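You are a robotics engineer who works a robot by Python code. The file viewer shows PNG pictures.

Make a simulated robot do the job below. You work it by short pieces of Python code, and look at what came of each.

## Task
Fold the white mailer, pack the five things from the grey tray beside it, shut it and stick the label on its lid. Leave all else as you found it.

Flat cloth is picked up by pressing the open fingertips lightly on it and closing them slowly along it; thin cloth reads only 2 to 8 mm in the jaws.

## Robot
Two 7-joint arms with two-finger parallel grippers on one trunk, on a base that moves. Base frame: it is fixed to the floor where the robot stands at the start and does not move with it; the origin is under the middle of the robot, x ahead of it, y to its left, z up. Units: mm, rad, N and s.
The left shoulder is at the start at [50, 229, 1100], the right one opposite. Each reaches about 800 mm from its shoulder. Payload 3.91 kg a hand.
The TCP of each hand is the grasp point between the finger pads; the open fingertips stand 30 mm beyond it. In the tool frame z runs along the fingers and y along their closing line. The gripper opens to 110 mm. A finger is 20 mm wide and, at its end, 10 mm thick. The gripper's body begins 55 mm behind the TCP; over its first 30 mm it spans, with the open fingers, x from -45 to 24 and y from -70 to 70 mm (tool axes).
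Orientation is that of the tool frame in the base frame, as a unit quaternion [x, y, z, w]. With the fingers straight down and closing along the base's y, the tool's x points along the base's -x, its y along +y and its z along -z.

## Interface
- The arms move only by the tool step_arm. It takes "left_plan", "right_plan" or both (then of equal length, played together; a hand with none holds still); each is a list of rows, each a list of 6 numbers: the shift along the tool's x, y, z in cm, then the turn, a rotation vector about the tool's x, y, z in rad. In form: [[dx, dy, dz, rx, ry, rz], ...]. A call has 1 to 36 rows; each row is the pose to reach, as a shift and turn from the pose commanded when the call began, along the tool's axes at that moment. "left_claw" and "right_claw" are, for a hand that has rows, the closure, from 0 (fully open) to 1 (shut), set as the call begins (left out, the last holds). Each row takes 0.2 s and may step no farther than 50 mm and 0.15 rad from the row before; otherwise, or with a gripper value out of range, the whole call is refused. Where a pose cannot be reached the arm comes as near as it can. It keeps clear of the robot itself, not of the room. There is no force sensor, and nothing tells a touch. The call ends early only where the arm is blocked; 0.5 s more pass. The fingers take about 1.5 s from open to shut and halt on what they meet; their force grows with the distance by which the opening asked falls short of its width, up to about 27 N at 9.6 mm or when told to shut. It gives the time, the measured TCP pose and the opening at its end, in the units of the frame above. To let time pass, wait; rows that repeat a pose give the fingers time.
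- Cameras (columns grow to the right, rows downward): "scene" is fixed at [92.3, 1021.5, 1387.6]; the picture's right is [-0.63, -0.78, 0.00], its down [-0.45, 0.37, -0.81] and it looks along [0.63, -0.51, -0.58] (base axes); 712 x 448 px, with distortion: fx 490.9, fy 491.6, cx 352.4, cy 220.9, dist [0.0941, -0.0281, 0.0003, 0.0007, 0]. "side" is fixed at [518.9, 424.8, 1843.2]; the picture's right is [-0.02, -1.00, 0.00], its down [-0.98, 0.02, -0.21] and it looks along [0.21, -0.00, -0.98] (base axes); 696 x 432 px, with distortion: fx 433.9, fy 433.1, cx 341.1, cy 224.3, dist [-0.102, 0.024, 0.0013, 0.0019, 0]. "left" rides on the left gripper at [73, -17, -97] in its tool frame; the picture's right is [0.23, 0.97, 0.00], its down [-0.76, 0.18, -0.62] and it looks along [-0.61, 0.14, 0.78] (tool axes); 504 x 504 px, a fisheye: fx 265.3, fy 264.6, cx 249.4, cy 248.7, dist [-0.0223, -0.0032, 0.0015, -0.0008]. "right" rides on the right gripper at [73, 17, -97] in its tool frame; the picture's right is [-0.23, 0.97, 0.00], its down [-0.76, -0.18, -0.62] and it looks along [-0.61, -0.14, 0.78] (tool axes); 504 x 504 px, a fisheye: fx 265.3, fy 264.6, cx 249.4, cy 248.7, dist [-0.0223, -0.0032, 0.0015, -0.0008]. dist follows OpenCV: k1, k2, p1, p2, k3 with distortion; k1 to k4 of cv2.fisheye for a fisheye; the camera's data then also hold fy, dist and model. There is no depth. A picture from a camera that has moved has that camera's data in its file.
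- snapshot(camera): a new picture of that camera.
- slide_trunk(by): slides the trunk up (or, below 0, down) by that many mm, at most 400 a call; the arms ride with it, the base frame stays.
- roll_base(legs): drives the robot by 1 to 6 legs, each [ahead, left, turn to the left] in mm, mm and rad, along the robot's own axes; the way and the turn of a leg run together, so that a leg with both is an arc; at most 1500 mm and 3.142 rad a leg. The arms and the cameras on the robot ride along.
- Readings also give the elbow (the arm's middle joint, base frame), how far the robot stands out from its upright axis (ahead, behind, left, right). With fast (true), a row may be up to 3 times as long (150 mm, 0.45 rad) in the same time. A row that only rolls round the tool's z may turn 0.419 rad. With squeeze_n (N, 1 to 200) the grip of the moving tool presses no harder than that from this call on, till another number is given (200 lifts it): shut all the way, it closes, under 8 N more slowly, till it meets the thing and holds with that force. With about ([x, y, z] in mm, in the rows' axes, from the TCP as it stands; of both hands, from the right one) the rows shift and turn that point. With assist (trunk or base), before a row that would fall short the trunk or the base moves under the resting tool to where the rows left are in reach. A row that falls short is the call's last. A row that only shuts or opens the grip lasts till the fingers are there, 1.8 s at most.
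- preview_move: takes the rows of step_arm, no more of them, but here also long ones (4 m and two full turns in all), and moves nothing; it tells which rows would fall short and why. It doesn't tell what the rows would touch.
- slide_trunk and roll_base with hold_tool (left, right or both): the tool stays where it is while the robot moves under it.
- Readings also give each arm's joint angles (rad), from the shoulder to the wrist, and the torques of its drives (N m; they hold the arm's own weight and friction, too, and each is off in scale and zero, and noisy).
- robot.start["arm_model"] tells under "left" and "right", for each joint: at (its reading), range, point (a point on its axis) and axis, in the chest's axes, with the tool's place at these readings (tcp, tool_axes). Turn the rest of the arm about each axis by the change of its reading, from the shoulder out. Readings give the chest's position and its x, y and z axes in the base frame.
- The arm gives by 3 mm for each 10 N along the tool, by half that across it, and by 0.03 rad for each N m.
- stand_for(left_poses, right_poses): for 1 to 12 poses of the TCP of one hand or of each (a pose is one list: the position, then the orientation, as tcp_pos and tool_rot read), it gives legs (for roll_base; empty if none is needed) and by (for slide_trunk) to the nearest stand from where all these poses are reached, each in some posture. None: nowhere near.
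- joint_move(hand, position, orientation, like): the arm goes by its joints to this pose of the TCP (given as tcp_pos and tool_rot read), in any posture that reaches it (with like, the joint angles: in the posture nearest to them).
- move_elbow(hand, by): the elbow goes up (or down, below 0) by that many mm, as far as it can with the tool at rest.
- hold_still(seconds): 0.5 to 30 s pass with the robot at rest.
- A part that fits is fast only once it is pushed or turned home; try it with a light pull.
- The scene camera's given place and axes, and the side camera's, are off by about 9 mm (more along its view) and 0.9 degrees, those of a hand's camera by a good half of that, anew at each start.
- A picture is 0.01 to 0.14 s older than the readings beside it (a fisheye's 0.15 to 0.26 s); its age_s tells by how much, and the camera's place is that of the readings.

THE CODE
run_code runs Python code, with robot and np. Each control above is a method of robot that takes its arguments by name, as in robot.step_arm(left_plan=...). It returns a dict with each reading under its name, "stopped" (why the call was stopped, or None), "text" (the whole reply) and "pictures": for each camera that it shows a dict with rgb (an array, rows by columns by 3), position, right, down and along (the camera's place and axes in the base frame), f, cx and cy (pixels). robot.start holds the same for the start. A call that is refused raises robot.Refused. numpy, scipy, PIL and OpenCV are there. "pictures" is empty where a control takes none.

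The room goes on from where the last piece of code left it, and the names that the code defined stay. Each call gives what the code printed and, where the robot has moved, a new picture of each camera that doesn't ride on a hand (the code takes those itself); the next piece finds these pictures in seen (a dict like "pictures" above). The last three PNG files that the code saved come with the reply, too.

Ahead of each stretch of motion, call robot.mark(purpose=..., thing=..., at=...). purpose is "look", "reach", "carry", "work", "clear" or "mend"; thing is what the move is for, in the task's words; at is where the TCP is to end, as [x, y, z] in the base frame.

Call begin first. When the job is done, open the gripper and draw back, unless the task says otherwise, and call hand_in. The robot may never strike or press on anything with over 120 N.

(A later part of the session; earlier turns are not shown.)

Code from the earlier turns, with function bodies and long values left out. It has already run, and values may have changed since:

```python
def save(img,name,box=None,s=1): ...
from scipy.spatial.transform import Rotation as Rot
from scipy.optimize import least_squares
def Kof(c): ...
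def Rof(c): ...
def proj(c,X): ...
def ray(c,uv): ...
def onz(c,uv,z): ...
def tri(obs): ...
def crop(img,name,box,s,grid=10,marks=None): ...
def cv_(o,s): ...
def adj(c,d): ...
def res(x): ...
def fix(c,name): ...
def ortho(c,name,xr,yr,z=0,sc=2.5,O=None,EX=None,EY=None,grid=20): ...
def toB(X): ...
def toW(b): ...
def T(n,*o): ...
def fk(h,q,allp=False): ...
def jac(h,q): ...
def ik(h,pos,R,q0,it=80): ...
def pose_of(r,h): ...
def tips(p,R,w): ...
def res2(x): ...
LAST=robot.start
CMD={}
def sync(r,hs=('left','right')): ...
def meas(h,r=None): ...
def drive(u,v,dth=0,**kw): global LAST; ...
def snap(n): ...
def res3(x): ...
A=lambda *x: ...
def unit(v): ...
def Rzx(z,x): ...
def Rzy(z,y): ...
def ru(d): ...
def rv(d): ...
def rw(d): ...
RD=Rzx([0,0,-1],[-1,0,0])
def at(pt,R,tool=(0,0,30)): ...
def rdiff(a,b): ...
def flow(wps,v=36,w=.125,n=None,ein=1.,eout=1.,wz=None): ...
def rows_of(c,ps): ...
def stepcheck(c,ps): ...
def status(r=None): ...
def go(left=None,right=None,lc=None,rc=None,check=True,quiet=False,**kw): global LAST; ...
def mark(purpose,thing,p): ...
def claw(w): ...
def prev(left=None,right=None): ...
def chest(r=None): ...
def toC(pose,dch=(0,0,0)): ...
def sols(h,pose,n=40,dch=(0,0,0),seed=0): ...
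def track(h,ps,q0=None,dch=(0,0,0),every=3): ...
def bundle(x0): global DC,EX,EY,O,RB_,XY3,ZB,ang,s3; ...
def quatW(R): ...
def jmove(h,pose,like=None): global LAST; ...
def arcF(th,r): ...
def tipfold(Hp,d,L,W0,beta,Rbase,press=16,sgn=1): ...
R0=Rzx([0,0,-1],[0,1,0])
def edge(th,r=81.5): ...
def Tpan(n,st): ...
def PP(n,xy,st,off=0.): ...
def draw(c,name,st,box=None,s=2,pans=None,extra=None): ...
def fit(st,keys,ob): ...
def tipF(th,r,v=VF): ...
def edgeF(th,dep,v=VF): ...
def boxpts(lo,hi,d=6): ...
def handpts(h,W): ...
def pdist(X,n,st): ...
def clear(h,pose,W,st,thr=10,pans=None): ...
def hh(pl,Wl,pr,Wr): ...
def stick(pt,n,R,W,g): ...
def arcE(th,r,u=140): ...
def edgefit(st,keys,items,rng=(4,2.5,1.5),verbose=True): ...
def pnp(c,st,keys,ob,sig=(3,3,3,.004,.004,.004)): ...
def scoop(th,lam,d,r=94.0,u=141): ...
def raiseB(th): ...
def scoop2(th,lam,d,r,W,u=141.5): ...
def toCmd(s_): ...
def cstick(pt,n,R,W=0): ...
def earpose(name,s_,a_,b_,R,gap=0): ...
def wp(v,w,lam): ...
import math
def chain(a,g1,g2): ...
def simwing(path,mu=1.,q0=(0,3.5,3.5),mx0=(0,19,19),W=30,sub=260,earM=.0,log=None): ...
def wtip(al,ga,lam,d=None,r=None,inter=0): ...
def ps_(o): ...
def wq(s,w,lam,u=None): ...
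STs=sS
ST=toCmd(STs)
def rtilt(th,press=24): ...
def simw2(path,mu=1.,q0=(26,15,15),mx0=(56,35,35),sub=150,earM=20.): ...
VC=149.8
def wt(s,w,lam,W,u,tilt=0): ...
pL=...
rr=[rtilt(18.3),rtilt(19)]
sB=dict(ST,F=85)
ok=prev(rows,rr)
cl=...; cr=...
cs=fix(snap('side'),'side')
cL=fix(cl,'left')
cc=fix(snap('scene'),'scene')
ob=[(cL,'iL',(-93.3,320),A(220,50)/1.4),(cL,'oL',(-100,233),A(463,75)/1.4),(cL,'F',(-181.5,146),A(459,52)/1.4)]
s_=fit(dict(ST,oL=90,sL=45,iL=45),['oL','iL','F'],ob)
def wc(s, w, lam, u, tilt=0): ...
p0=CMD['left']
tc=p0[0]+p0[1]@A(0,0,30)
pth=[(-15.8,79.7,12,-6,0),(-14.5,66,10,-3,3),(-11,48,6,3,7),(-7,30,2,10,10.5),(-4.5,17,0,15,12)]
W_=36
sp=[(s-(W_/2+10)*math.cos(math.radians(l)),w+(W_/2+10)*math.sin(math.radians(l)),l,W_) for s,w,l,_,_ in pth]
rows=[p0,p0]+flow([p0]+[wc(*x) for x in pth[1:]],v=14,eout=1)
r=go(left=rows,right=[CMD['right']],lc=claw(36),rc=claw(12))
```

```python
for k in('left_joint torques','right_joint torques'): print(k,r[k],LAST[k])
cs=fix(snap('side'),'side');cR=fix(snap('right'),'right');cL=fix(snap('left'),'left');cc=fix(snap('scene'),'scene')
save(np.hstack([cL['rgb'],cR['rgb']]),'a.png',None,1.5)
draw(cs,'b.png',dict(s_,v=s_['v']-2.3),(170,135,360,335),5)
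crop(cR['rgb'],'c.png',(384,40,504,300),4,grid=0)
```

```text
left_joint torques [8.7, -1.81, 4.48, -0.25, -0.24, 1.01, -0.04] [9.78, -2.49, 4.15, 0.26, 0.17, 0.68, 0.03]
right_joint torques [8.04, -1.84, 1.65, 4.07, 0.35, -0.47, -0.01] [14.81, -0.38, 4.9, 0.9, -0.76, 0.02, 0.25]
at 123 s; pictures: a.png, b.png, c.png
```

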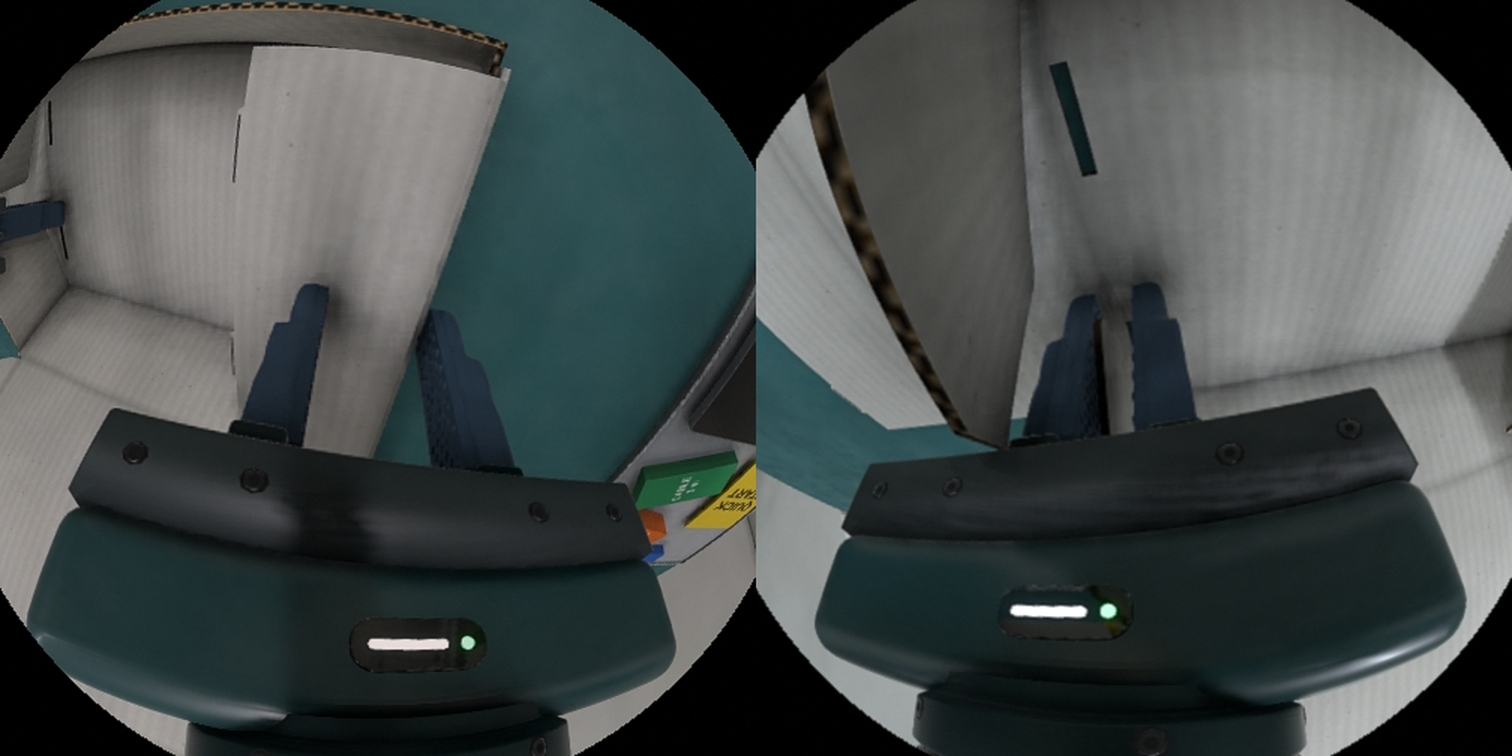

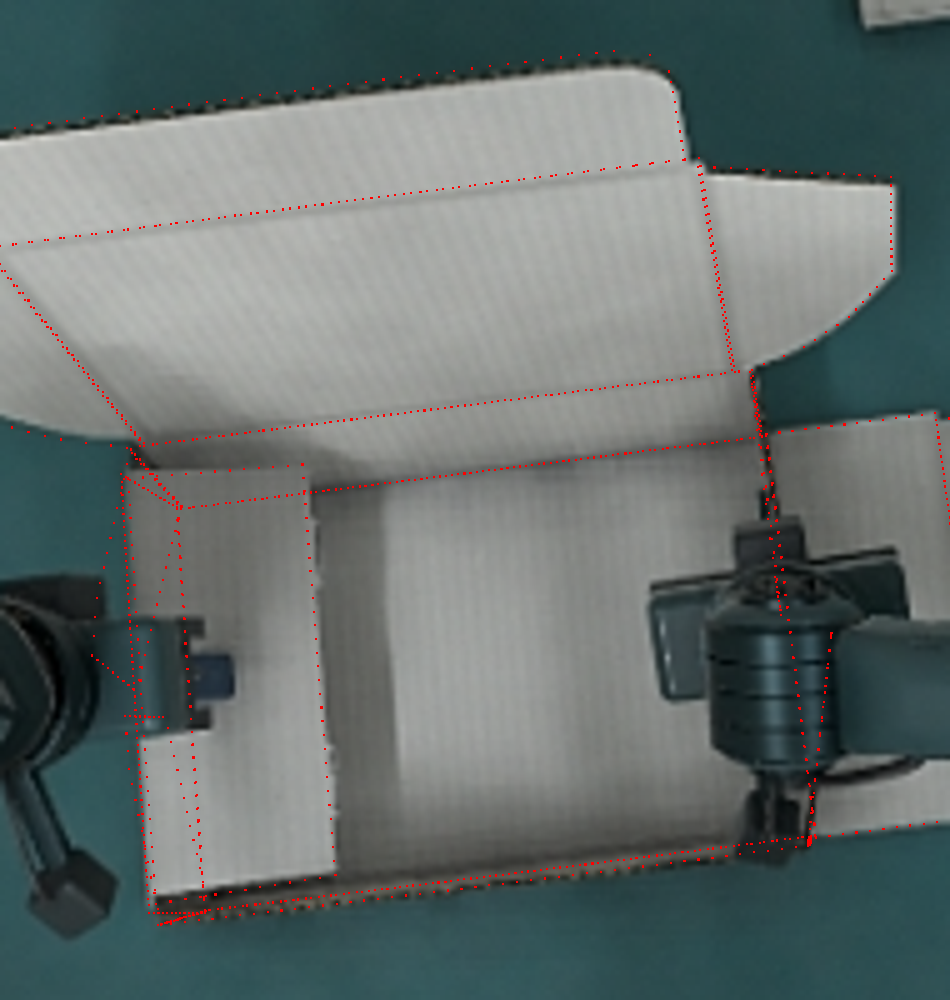

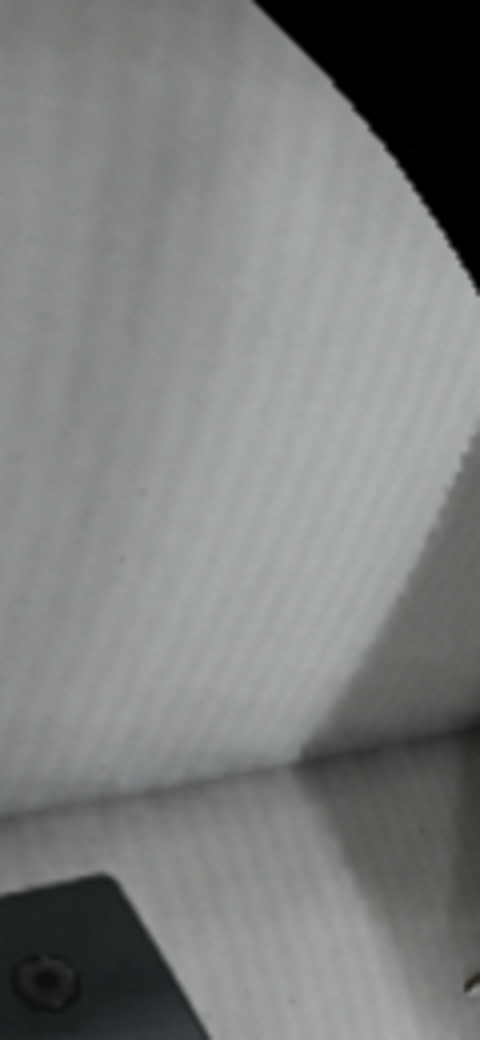

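```python
sync(LAST)
crop(cs['rgb'],'a.png',(185,210,250,330),8)
crop(cL['rgb'],'b.png',(140,0,370,130),5)
crop(cc['rgb'],'c.png',(220,170,380,290),7)
```

```text
at 123 s; pictures: a.png, b.png, c.png
```

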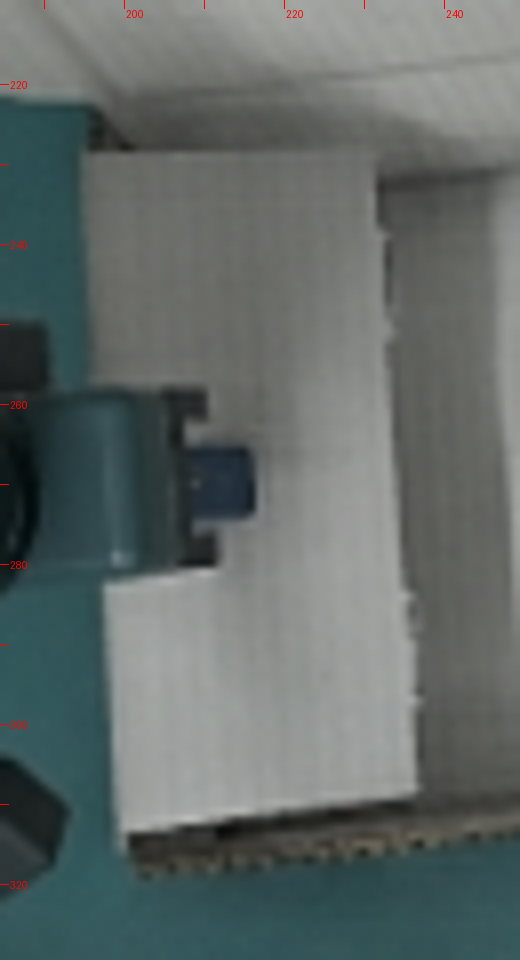

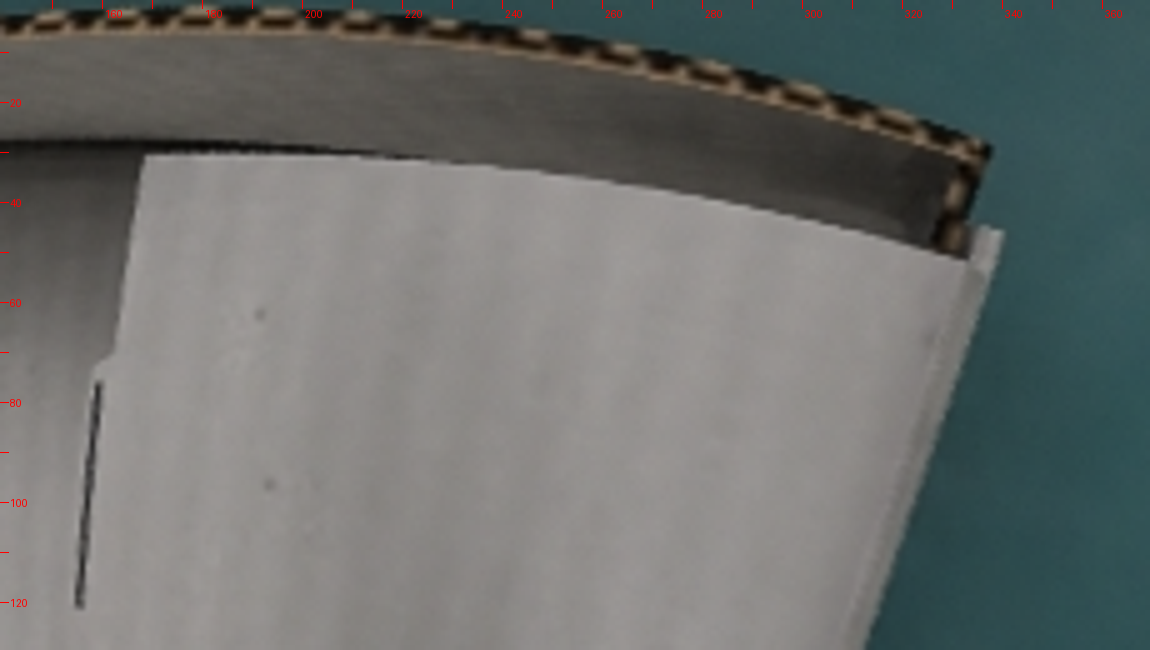

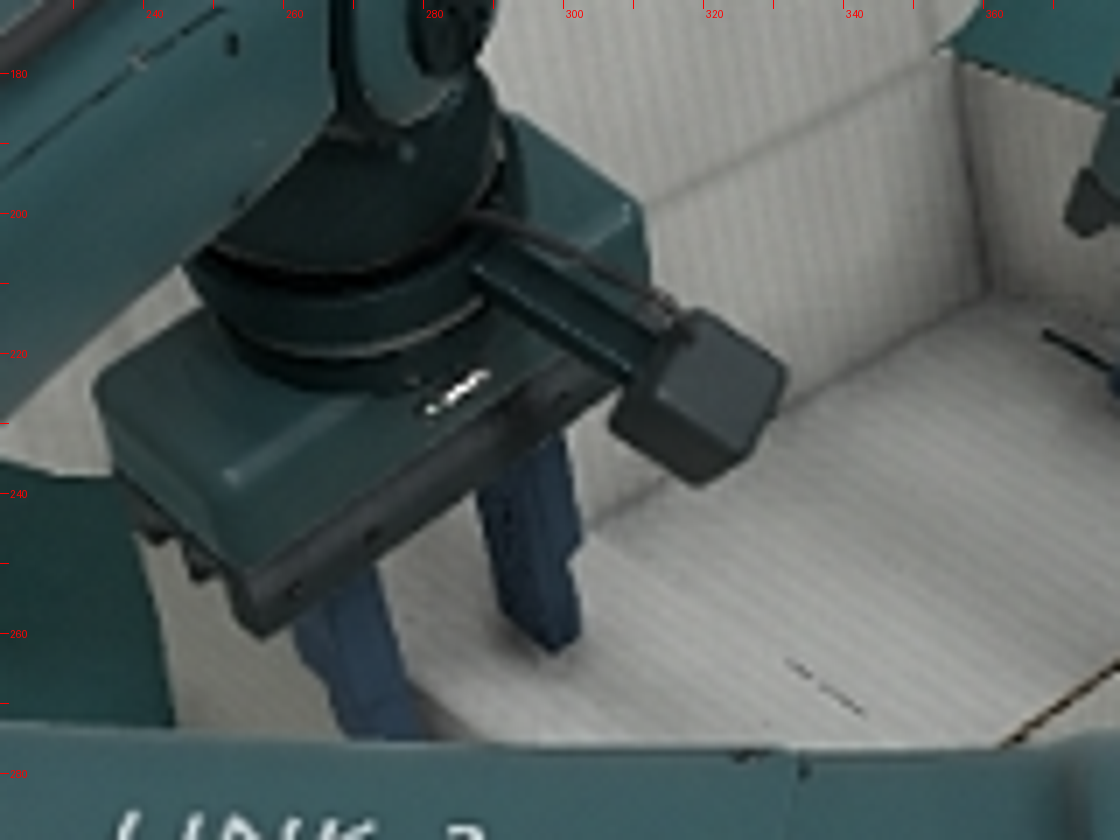

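```python
a=cv_((185,210),8);d=cv_((140,0),5)
def fit2(st,keys,obS,obC,extra=True):
    def f(x):
        s_=dict(st,**dict(zip(keys,x)));o=[]
        for c,n,xy,uv,*of in obS: o.append((proj(c,toW(PP(n,xy,s_,*of)))[0]-uv)*2.3)
        for c,n,xy,uv,*of in obC: o.append((proj(c,toW(PP(n,xy,toCmd(s_),*of)+x[-3:]))[0]-uv)*1.)
        o.append(x[-3:]/1.5);return np.concatenate(o)
    r_=least_squares(f,[st.get(k,0) for k in keys]+[0,0,0]);s_=dict(st,**{k:round(float(x),1) for k,x in zip(keys,r_.x)})
    sd=np.sqrt(np.diag(np.linalg.inv(r_.jac.T@r_.jac)));print({k:(s_[k],round(float(e),1)) for k,e in zip(keys,sd)},r_.x[-3:].round(1),'res',r_.fun.round(1));return s_
obS=[(cs,'iL',(93.3,320),a(374,150),-1.4),(cs,'iL',(-93.3,320),a(417,795),-1.4),(cs,'iL',(96.5,239.5),a(97,151),-1.4),(cs,'iL',(-96.5,239.5),a(130,833),-1.4),(cs,'F',(-181.5,146),a(136,876))]
obC=[(cL,'iL',(-93.3,320),d(147,156),-1.4),(cL,'iL',(-96.5,239.5),d(968,260),-1.4),(cL,'oL',(-100,233),d(1002,232),-1.4),(cL,'F',(-181.5,146),d(990,152))]
s2=fit2(dict(STs,oL=90,sL=45,iL=55,F=86),['oL','sL','iL','F','u','v'],obS,obC)
crop(cs['rgb'],'a.png',(188,215,212,239),30,grid=0,marks=[proj(cs,toW(PP('eBL',(180-5*b_/71,145+b_),dict(s2,eBL=e_,B=81.5))))[0] for e_ in (90,120) for b_ in (0,5,10,15)])
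im=cs['rgb'][215:239,188:212].astype(float);im=np.clip((im/110)**.8*255,0,255).astype(np.uint8);save(im,'b.png',None,30)
```

```text
{'oL': (91.0, 0.4), 'sL': (11.2, 4.9), 'iL': (96.0, 4.7), 'F': (84.2, 0.4), 'u': (-0.2, 0.4), 'v': (-2.5, 0.6)} [1.1 2.9 0.5] res [-0.9 -0.5  1.6 -0.8 -3.3  0.6 -0.2  0.6  1.3 -0.4  0.1  0.6 -0.9 -1.  -0.   0.2  0.6  0.   0.7  2.   0.3]
at 123 s; pictures: a.png, b.png
```

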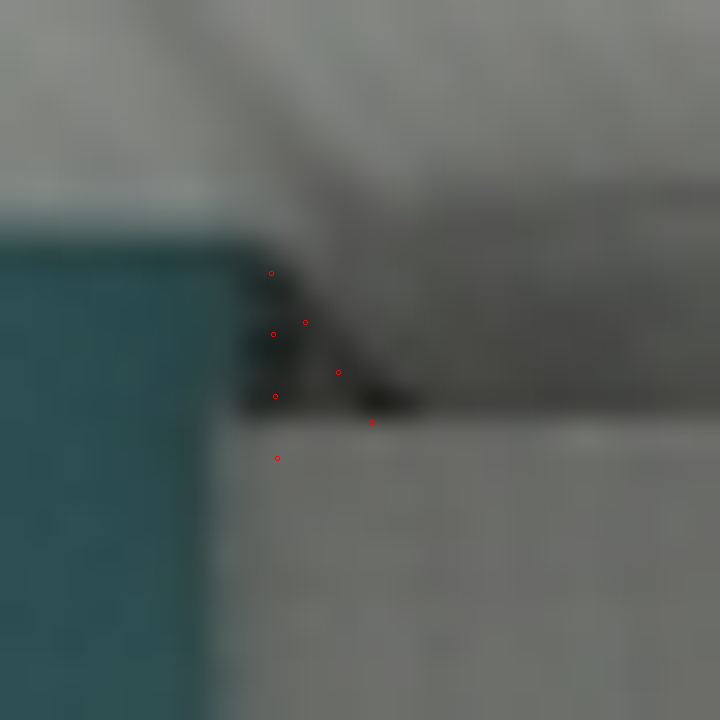

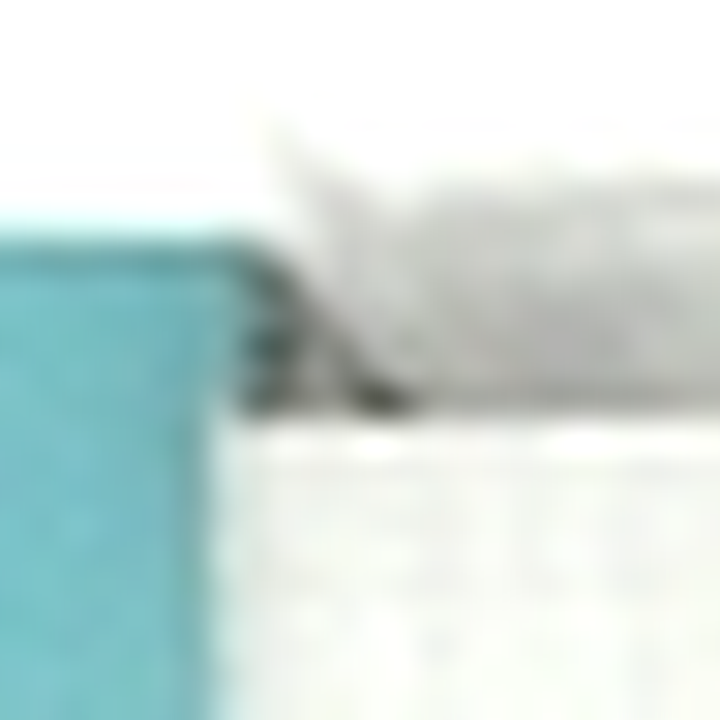

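```python
CMD['right']=(A(7.7,-143.2,35.6),CMD['right'][1])
pR,RR=CMD['right'];tip0=pR+RR@A(10,0,30);print(tip0,Rot.from_matrix(RR@RD.T).as_rotvec(degrees=True))
def rt(dt,th,press=0):
    R=rv(-th)@RD;p,_=at(tip0+A(dt[0],0,dt[1]),R,(10,0,30));z=R[:,2];F=A(0,0,press)
    return (p-(.3*(F@z)*z+.15*(F-(F@z)*z)),R)
mark('mend','white mailer: back wall',rt((-6,0),18)[0])
r=go(right=[rt((-1,5),21.5),rt((-2.5,10),24)],rc=claw(7),squeeze_n=200,quiet=True)
r=go(right=[CMD['right']],rc=1,squeeze_n=10,check=False,quiet=True);print('width',r['right_width'])
if r['right_width']<4:
    r=go(right=[rt((-3.3,7.5),22.6),rt((-4.7,3.5),20.2),rt((-6,0),18),rt((-6,0),18,18)],check=False)
cs=fix(snap('side'),'side');cR=fix(snap('right'),'right');cL=fix(snap('left'),'left')
save(np.hstack([cL['rgb'],cR['rgb']]),'a.png',None,1.5)
draw(cs,'b.png',dict(STs,oL=91,sL=11,iL=96,F=87,B=88,eBL=90,eFL=90),(130,135,380,335),4)
```

```text
[   7.776 -143.146    3.977] [  0.1   -18.572   0.005]
right 2 rows; step [5.678 0.051] | every row is in reach
width 2.5
left tcp [ -1.9 136.7 110.5] err [ 1.   0.4 -2.1] rot err [ 0.014 -0.005 -0.001] w 36.4 q [ 1.61  0.77 -1.72  1.91  1.51 -1.27  1.11] elb [-163.  426.  334.]
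right tcp [   3.3 -143.6   35.2] err [ 0.5 -0.5  4.8] rot err [ 0.    -0.008 -0.004] w 3.2 q [ 1.68  0.63 -2.08  1.96 -2.01  1.07 -1.65] elb [-144. -398.  345.]
t 126.1 stopped None chest [-452.   -1.  328.]
at 126 s; pictures: scene, side, a.png, b.png
```

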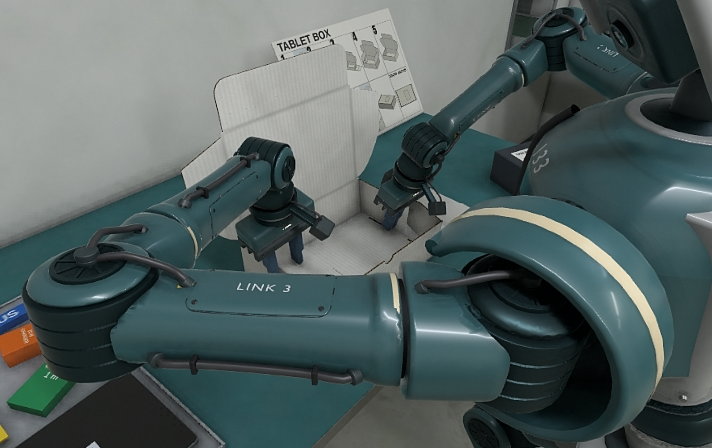

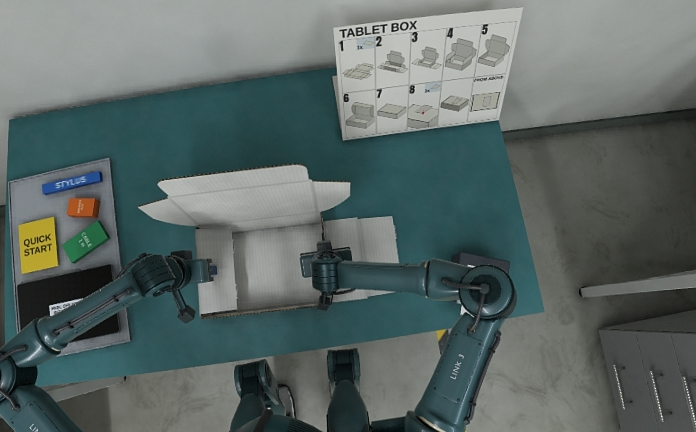

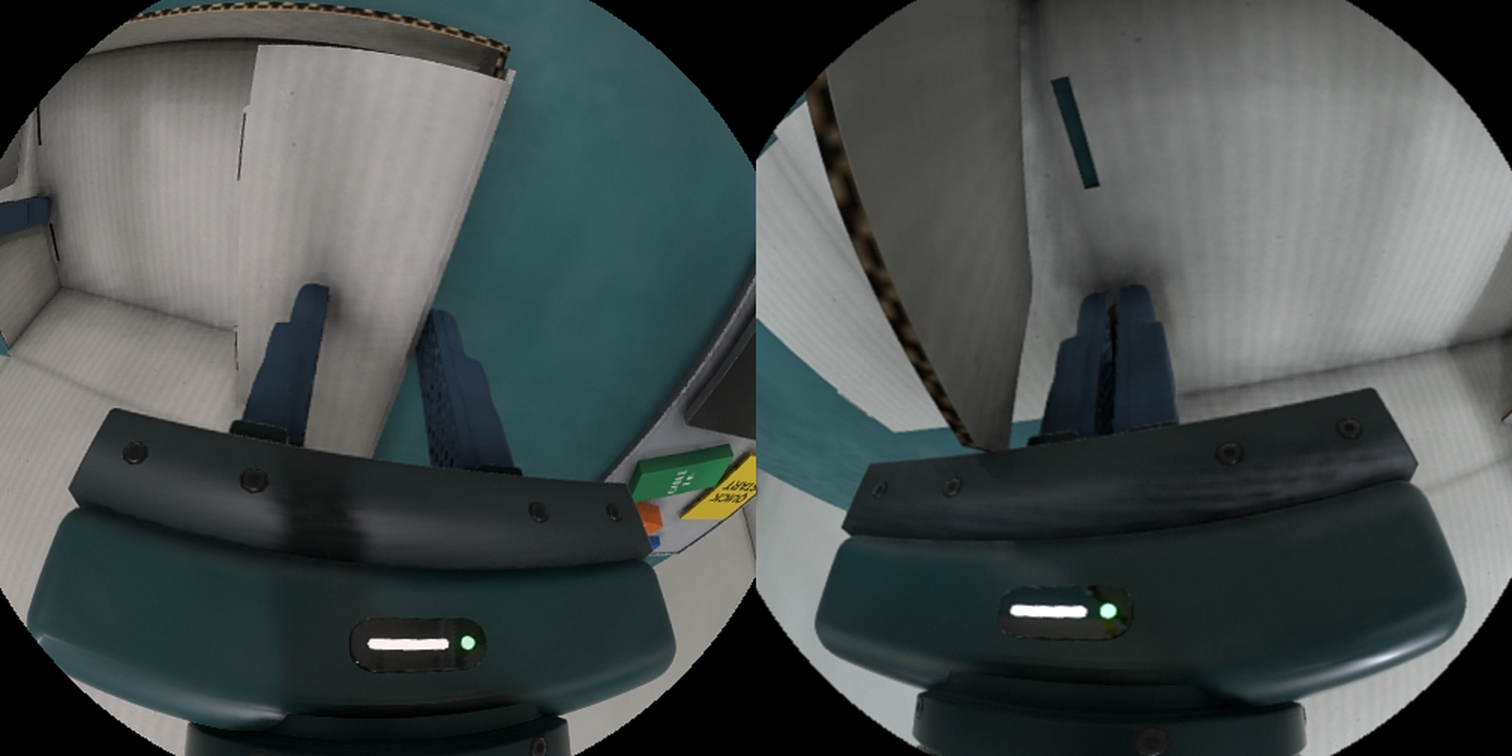

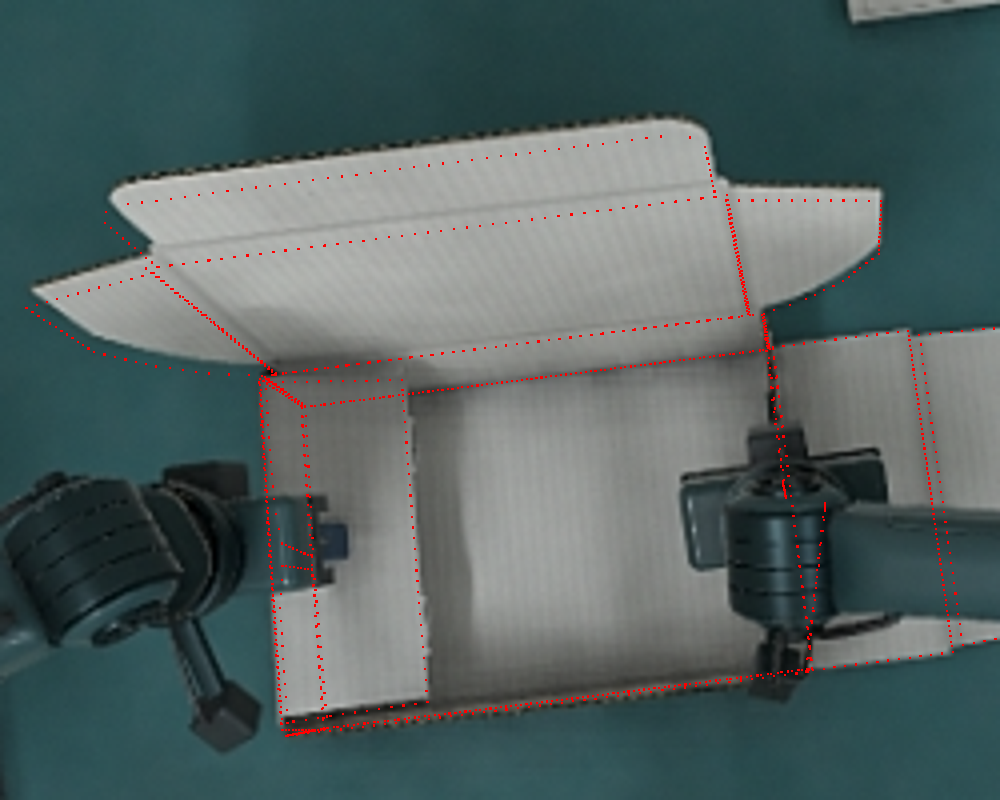

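```python
sync(LAST,('left',));CMD['left']=(A(-2.2,136.6,111),CMD['left'][1])
p0=CMD['left'];tc=p0[0]+p0[1]@A(0,0,30);print(tc-A(0,VC,2.8),Rot.from_matrix(p0[1]@RD.T).as_rotvec(degrees=True))
rows=flow([p0,wc(-15.5,67,9,1.5,6.5)],v=6)
mark('work','white mailer: left side wall',rows[-1][0])
r=go(left=rows)
cL=fix(snap('left'),'left');save(cL['rgb'],'a.png',None,1.6)
print(r['left_joint torques'])
```

```text
[  1.145 -17.508  78.7  ] [-8.121 -6.619 -2.702]
left 4 rows; step [4.179 0.008] | every row is in reach
left tcp [ -2.7 138.5  98.5] err [-0.9 -0.3 -0.7] rot err [-0.005  0.006  0.004] w 36.2 q [ 1.58  0.78 -1.72  1.91  1.5  -1.24  1.11] elb [-165.  430.  329.]
right tcp [   3.4 -143.7   35.1] err [ 0.6 -0.5  4.7] rot err [ 0.    -0.008 -0.004] w 3.0 q [ 1.68  0.63 -2.08  1.96 -2.01  1.07 -1.65] elb [-144. -398.  345.]
t 127.2 stopped None chest [-452.   -1.  328.]
[10.71, 0.21, 5.07, -0.75, -0.15, 0.15, -0.07]
at 127 s; pictures: scene, side, a.png
```

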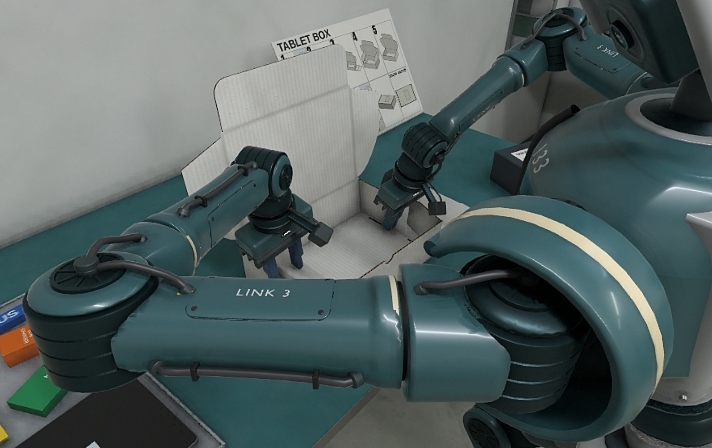

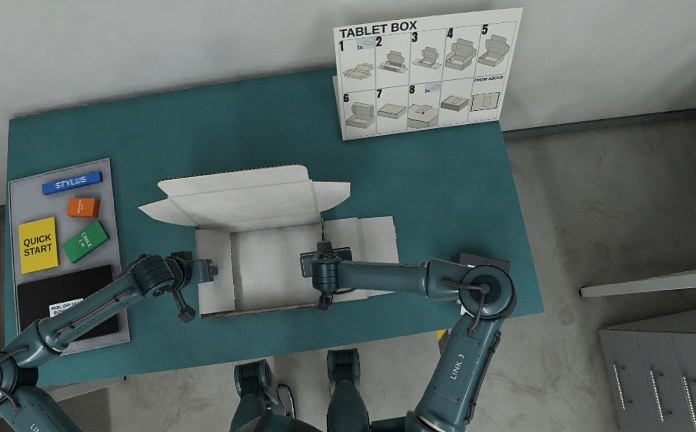

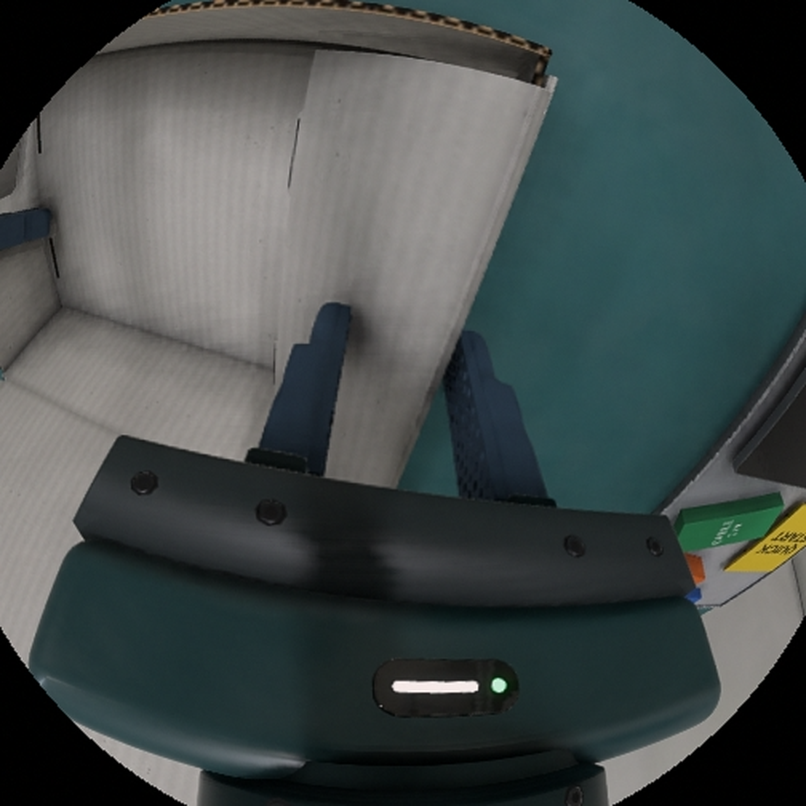

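```python
p0=CMD['left']
rows=flow([p0,wc(-11,44,5.5,5,8.5)],v=12)
r=go(left=rows,quiet=True);e=meas('left')[0]-CMD['left'][0];print(e.round(1))
if np.linalg.norm(e)<4:
    r=go(left=flow([CMD['left'],wc(-7,30,2,10,10.5),wc(-4.5,19,0,13,12)],v=13))
cL=fix(snap('left'),'left');save(cL['rgb'],'a.png',None,1.6)
print(r['left_joint torques'])
```

```text
left 4 rows; step [8.086 0.025] | every row is in reach
[-0.6  0.5 -2.6]
left 4 rows; step [9.132 0.043] | every row is in reach
left tcp [  3.9 142.6  50. ] err [-2.9 -2.3 -1.1] rot err [-0.01  -0.    -0.005] w 36.3 q [ 1.55  0.7  -1.85  1.9   1.26 -1.22  1.26] elb [-149.  413.  317.]
right tcp [   3.4 -143.7   35.1] err [ 0.6 -0.5  4.7] rot err [ 0.002 -0.008 -0.004] w 3.0 q [ 1.69  0.62 -2.09  1.96 -2.01  1.06 -1.65] elb [-139. -400.  350.]
t 129.6 stopped None chest [-452.   -1.  328.]
[10.85, 1.42, 3.76, -1.32, -0.48, -0.89, -0.03]
at 130 s; pictures: scene, side, a.png
```

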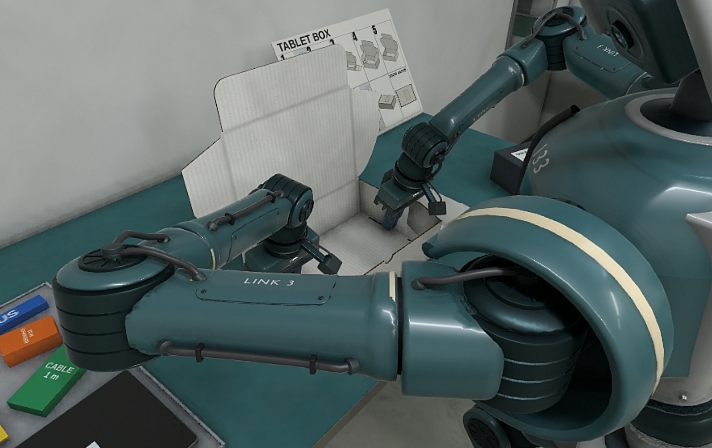

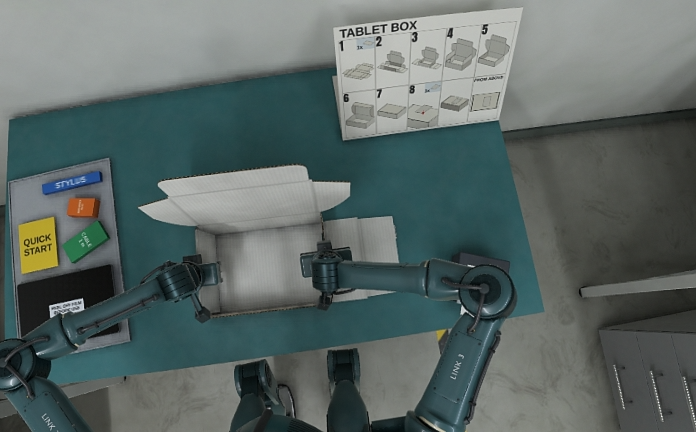

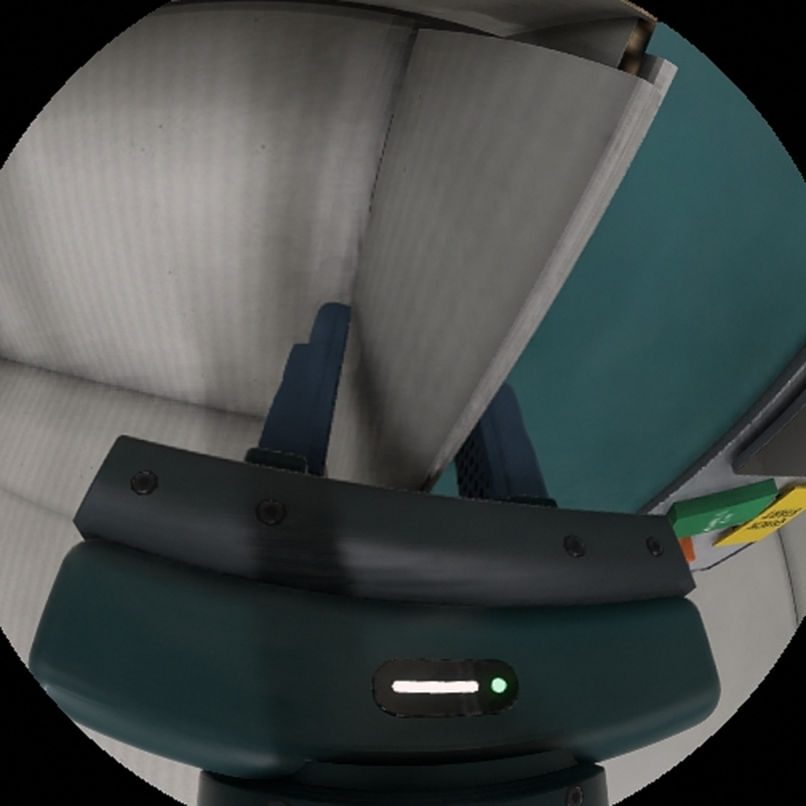

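```python
CMD['left']=(CMD['left'][0]+A(-1.2,-.4,-1.5),CMD['left'][1])
def wcw(s,w,u=13,tilt=12): return wc(s,w-2.8,0,u,tilt)
r=go(left=[wcw(-4,15),wcw(-3.5,9),wcw(-3.3,5.5)],lc=claw(14),squeeze_n=200)
cL=fix(snap('left'),'left');i1=cL['rgb']
r=go(left=[CMD['left']],lc=1,check=False)
cL=fix(snap('left'),'left');save(np.hstack([i1,cL['rgb']]),'a.png',None,1.5)
print(r['left_joint torques'])
```

```text
left 3 rows; step [6.021 0.   ] | every row is in reach
left tcp [  5.7 144.   40.7] err [-1.1 -2.1  5.9] rot err [-0.009  0.003  0.001] w 15.3 q [ 1.53  0.69 -1.85  1.88  1.24 -1.21  1.26] elb [-146.  408.  311.]
right tcp [   3.4 -143.7   35. ] err [ 0.6 -0.5  4.6] rot err [ 0.004 -0.008 -0.003] w 3.0 q [ 1.69  0.62 -2.09  1.95 -2.01  1.06 -1.65] elb [-142. -398.  352.]
t 130.9 stopped None chest [-454.   -2.  327.]
left tcp [  6.8 146.   41. ] err [ 0.1 -0.2  6.2] rot err [ 0.002  0.007 -0.   ] w 8.8 q [ 1.53  0.69 -1.86  1.88  1.24 -1.22  1.25] elb [-146.  408.  311.]
right tcp [   3.4 -143.7   35. ] err [ 0.6 -0.5  4.6] rot err [ 0.002 -0.008 -0.004] w 3.0 q [ 1.69  0.62 -2.09  1.95 -2.01  1.06 -1.65] elb [-141. -400.  351.]
t 131.6 stopped None chest [-453.   -2.  327.]
[7.82, 0.35, 1.54, -1.3, -0.42, 0.23, -0.02]
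at 132 s; pictures: scene, side, a.png
```

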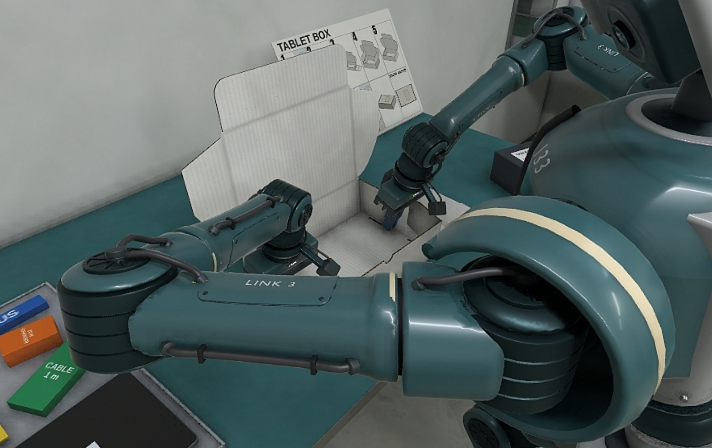

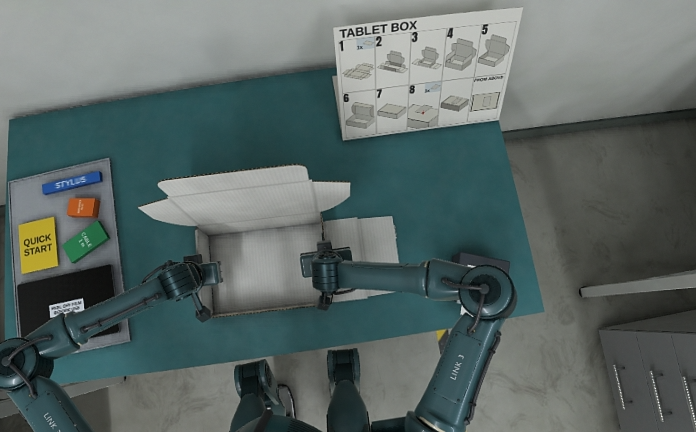

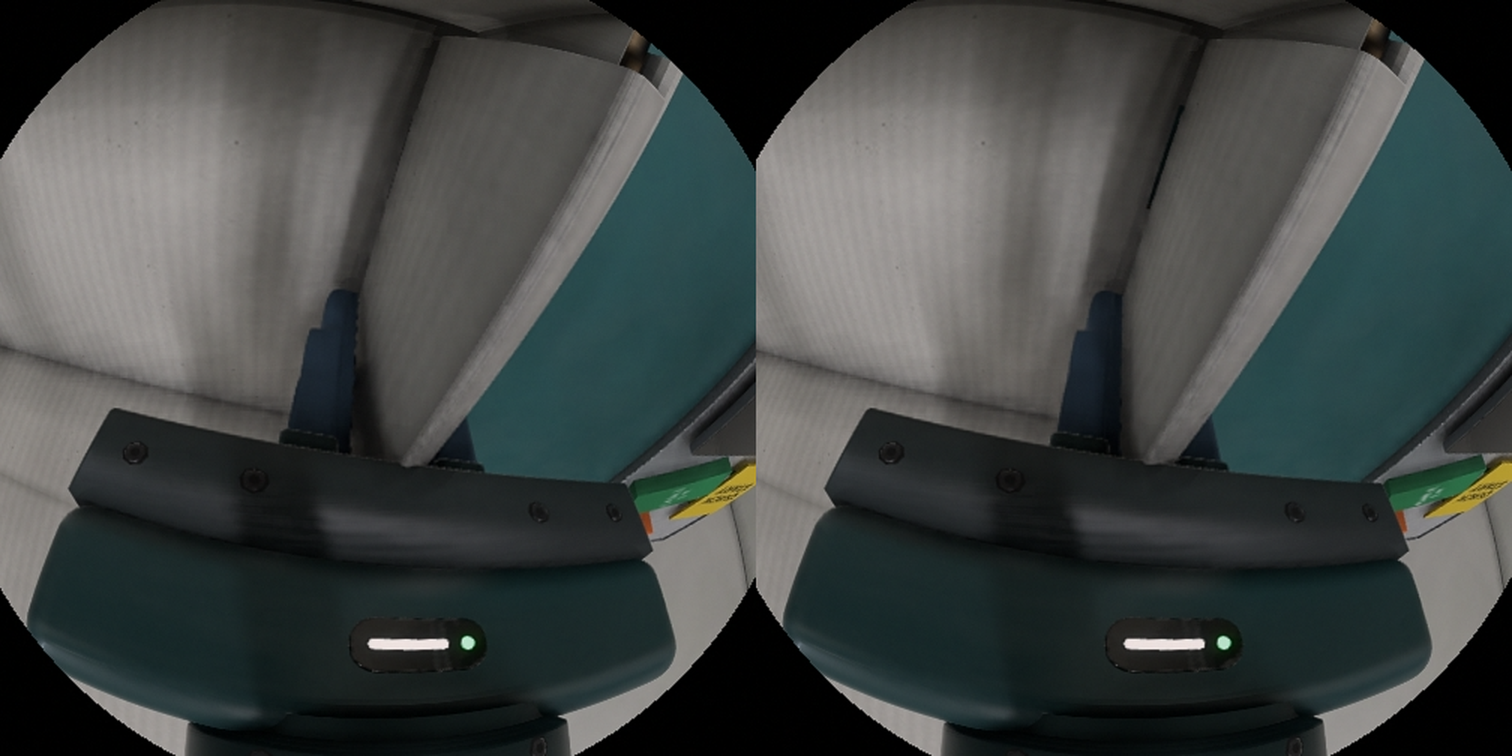

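```python
STs=dict(STs,oL=90,sL=90,iL=90,eBL=90,eFL=90,F=86,B=86,u=-2.5,v=-.6);ST=toCmd(STs)
def Bx(x,y,w,st=None):
    st=st or ST;return A(st['u'],st['v'],w)+rw(st['psi'])@A(x,y,0)
Rb0=rw(ST['psi'])@R0;RbD=rw(ST['psi'])@RD
print(Rot.from_matrix(R0@RD.T).as_rotvec(degrees=True))
p0=CMD['right']
wps=[p0,at([16,-144,22],rv(-9)@RD),at([14,-152,62],rv(-2)@rw(-4)@RD),at([6,-170,98],rw(-25)@RD),at(Bx(0,-148.3-64,98),Rb0)]
rows=flow(wps,v=36,w=.14,ein=.3)
s3=dict(ST,eBR=46)
for p_ in rows: print(p_[0].round(),clear('right',p_,110,s3,8,pans=['eFR','eBR','F','B','lid','dR']))
mark('reach','white mailer: right ears',rows[-1][0])
r=go(right=rows,rc=0,squeeze_n=200)
cs=fix(snap('side'),'side');cR=fix(snap('right'),'right');cc=fix(snap('scene'),'scene')
draw(cR,'a.png',s3,None,1.8);draw(cs,'b.png',dict(STs,eBR=46),(170,135,430,335),4)
```

```text
[ -0.  -0. -90.]
[  11. -144.   48.] f-:eBR -1
[  13. -149.   81.] f-:eBR 3
[  12. -158.  108.] 
[   9. -164.  122.] 
[   6. -170.  128.] 
[   4. -176.  128.] 
[   2. -182.  128.] 
[  -0. -187.  128.] 
[  -2. -192.  128.] 
[  -3. -197.  128.] 
[  -5. -202.  128.] 
[  -6. -206.  128.] 
[  -7. -209.  128.] 
[  -7. -211.  128.] 
right 14 rows; step [33.487  0.137] | every row is in reach
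left tcp [  7.1 146.   40.7] err [ 0.4 -0.2  5.9] rot err [-0.     0.009 -0.   ] w 8.7 q [ 1.53  0.7  -1.86  1.88  1.24 -1.22  1.25] elb [-149.  412.  311.]
right tcp [  -6.  -210.4  126.3] err [ 1.3  0.1 -1.7] rot err [ 0.004 -0.007  0.   ] w 110.0 q [ 1.92  0.79 -2.06  1.86 -1.4   1.27 -0.56] elb [-184. -442.  396.]
t 135.7 stopped None chest [-453.   -2.  330.]
at 136 s; pictures: scene, side, a.png, b.png
```

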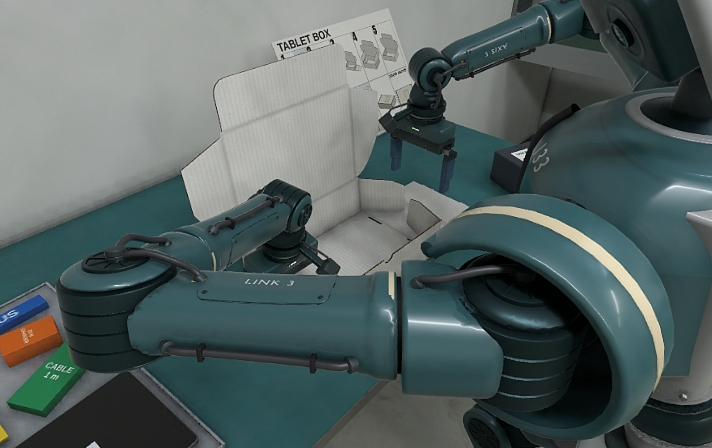

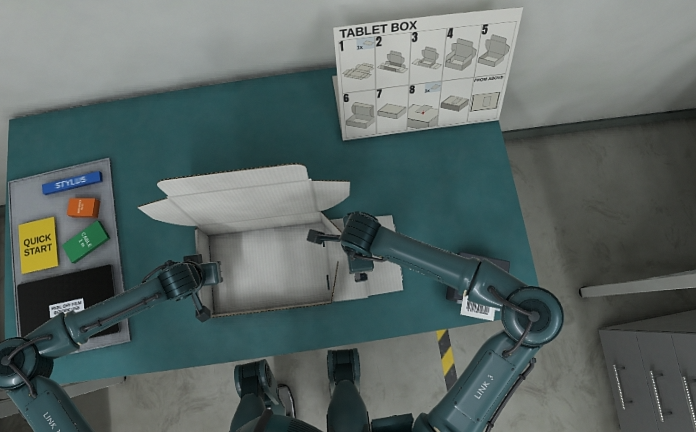

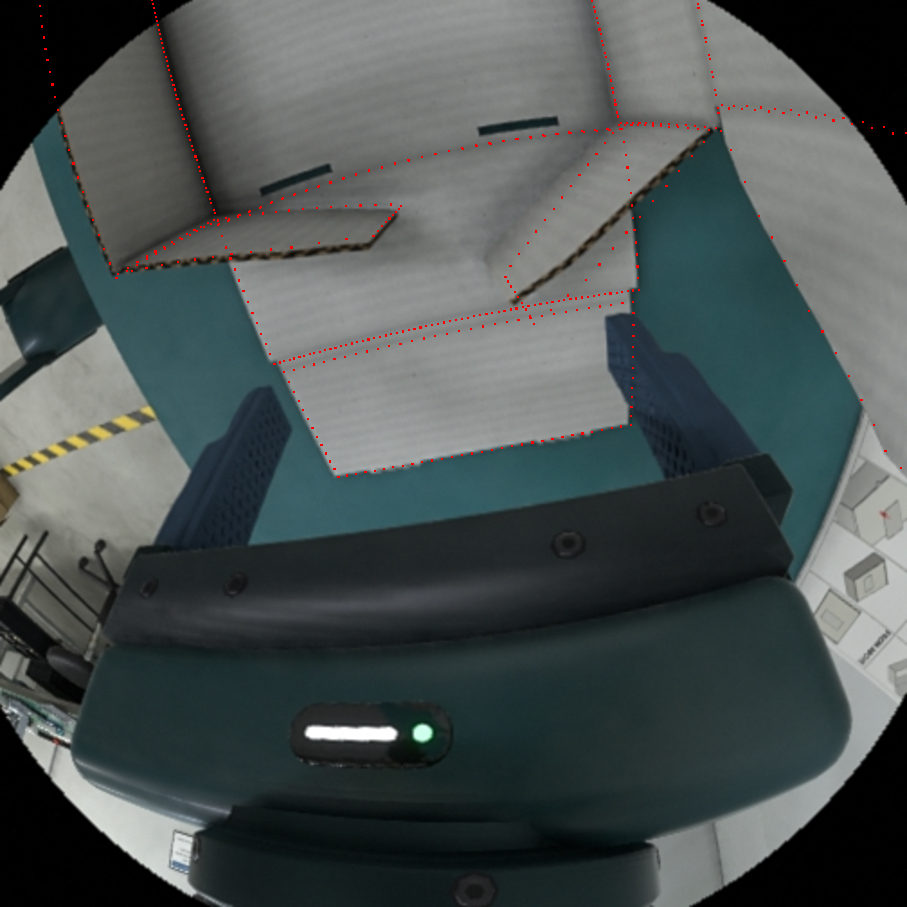

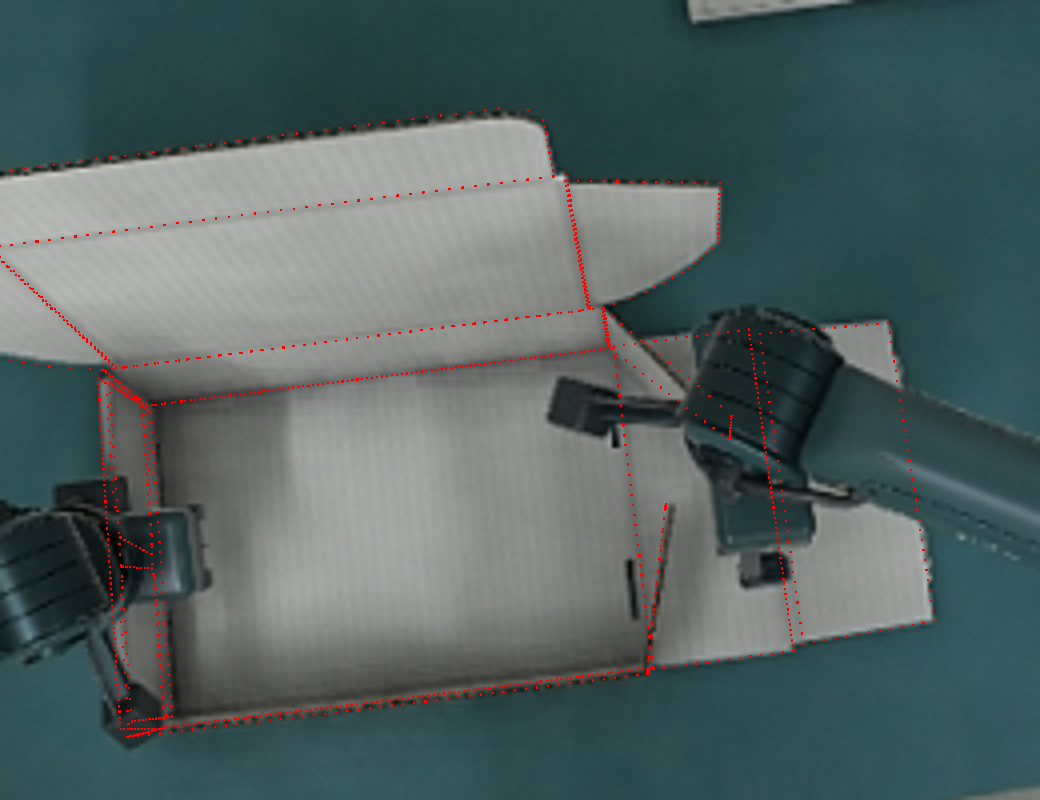

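```python
CMD['right']=(CMD['right'][0]+A(.5,0,-.5),CMD['right'][1])
def ep(s0,w,x=0): return at(Bx(x,-148.3-s0,w),Rb0)
rows=flow([CMD['right'],ep(56,60),ep(42,28),ep(5,19),ep(-45,19),ep(-68,19,3),ep(-73,19,14)],v=32,eout=1.5)
rows+=[ep(-73,19,14.5),ep(-72.5,19,4),ep(-72.5,19,-8),ep(-73,19,-14.5)]
s3=dict(ST,eBR=52,eFR=75)
for p_ in rows: print(p_[0].round(),clear('right',p_,110,s3,8,pans=['eFR','eBR','F','B','lid','dR']),round(hh(CMD['left'],9,p_,110)))
mark('work','white mailer: right ears',rows[-1][0])
r=go(right=rows)
cs=fix(snap('side'),'side');cR=fix(snap('right'),'right');cc=fix(snap('scene'),'scene')
s3=dict(STs,eBR=150,eFR=167)
draw(cR,'a.png',toCmd(s3),None,1.8);draw(cs,'b.png',s3,(170,135,430,335),4)
```

```text
[  -7. -209.  114.]  196
[  -7. -201.   85.] f+:eBR 6 181
[  -7. -188.   58.] f+:eBR -1 164
[  -6. -159.   49.] f+:eBR -1, f-:eFR -1 135
[  -6. -128.   49.]  104
[ -5. -97.  49.]  74
[  1. -76.  49.]  53
[ 10. -74.  49.]  50
[ 10. -74.  49.]  50
[ -0. -74.  49.]  50
[-12. -74.  49.]  50
[-19. -73.  49.]  50
right 12 rows; step [30.66  0.  ] | every row is in reach
left tcp [  7.2 145.9  40.7] err [ 0.5 -0.2  5.9] rot err [ 0.     0.007 -0.002] w 8.7 q [ 1.53  0.7  -1.85  1.88  1.25 -1.22  1.25] elb [-150.  410.  312.]
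right tcp [-19.4 -73.5  47.3] err [-0.7 -0.2 -1.7] rot err [ 0.007 -0.008 -0.001] w 109.8 q [ 1.71  0.39 -2.04  1.74 -1.51  1.14 -0.24] elb [-107. -334.  359.]
t 138.5 stopped None chest [-453.   -2.  326.]
at 139 s; pictures: scene, side, a.png, b.png
```

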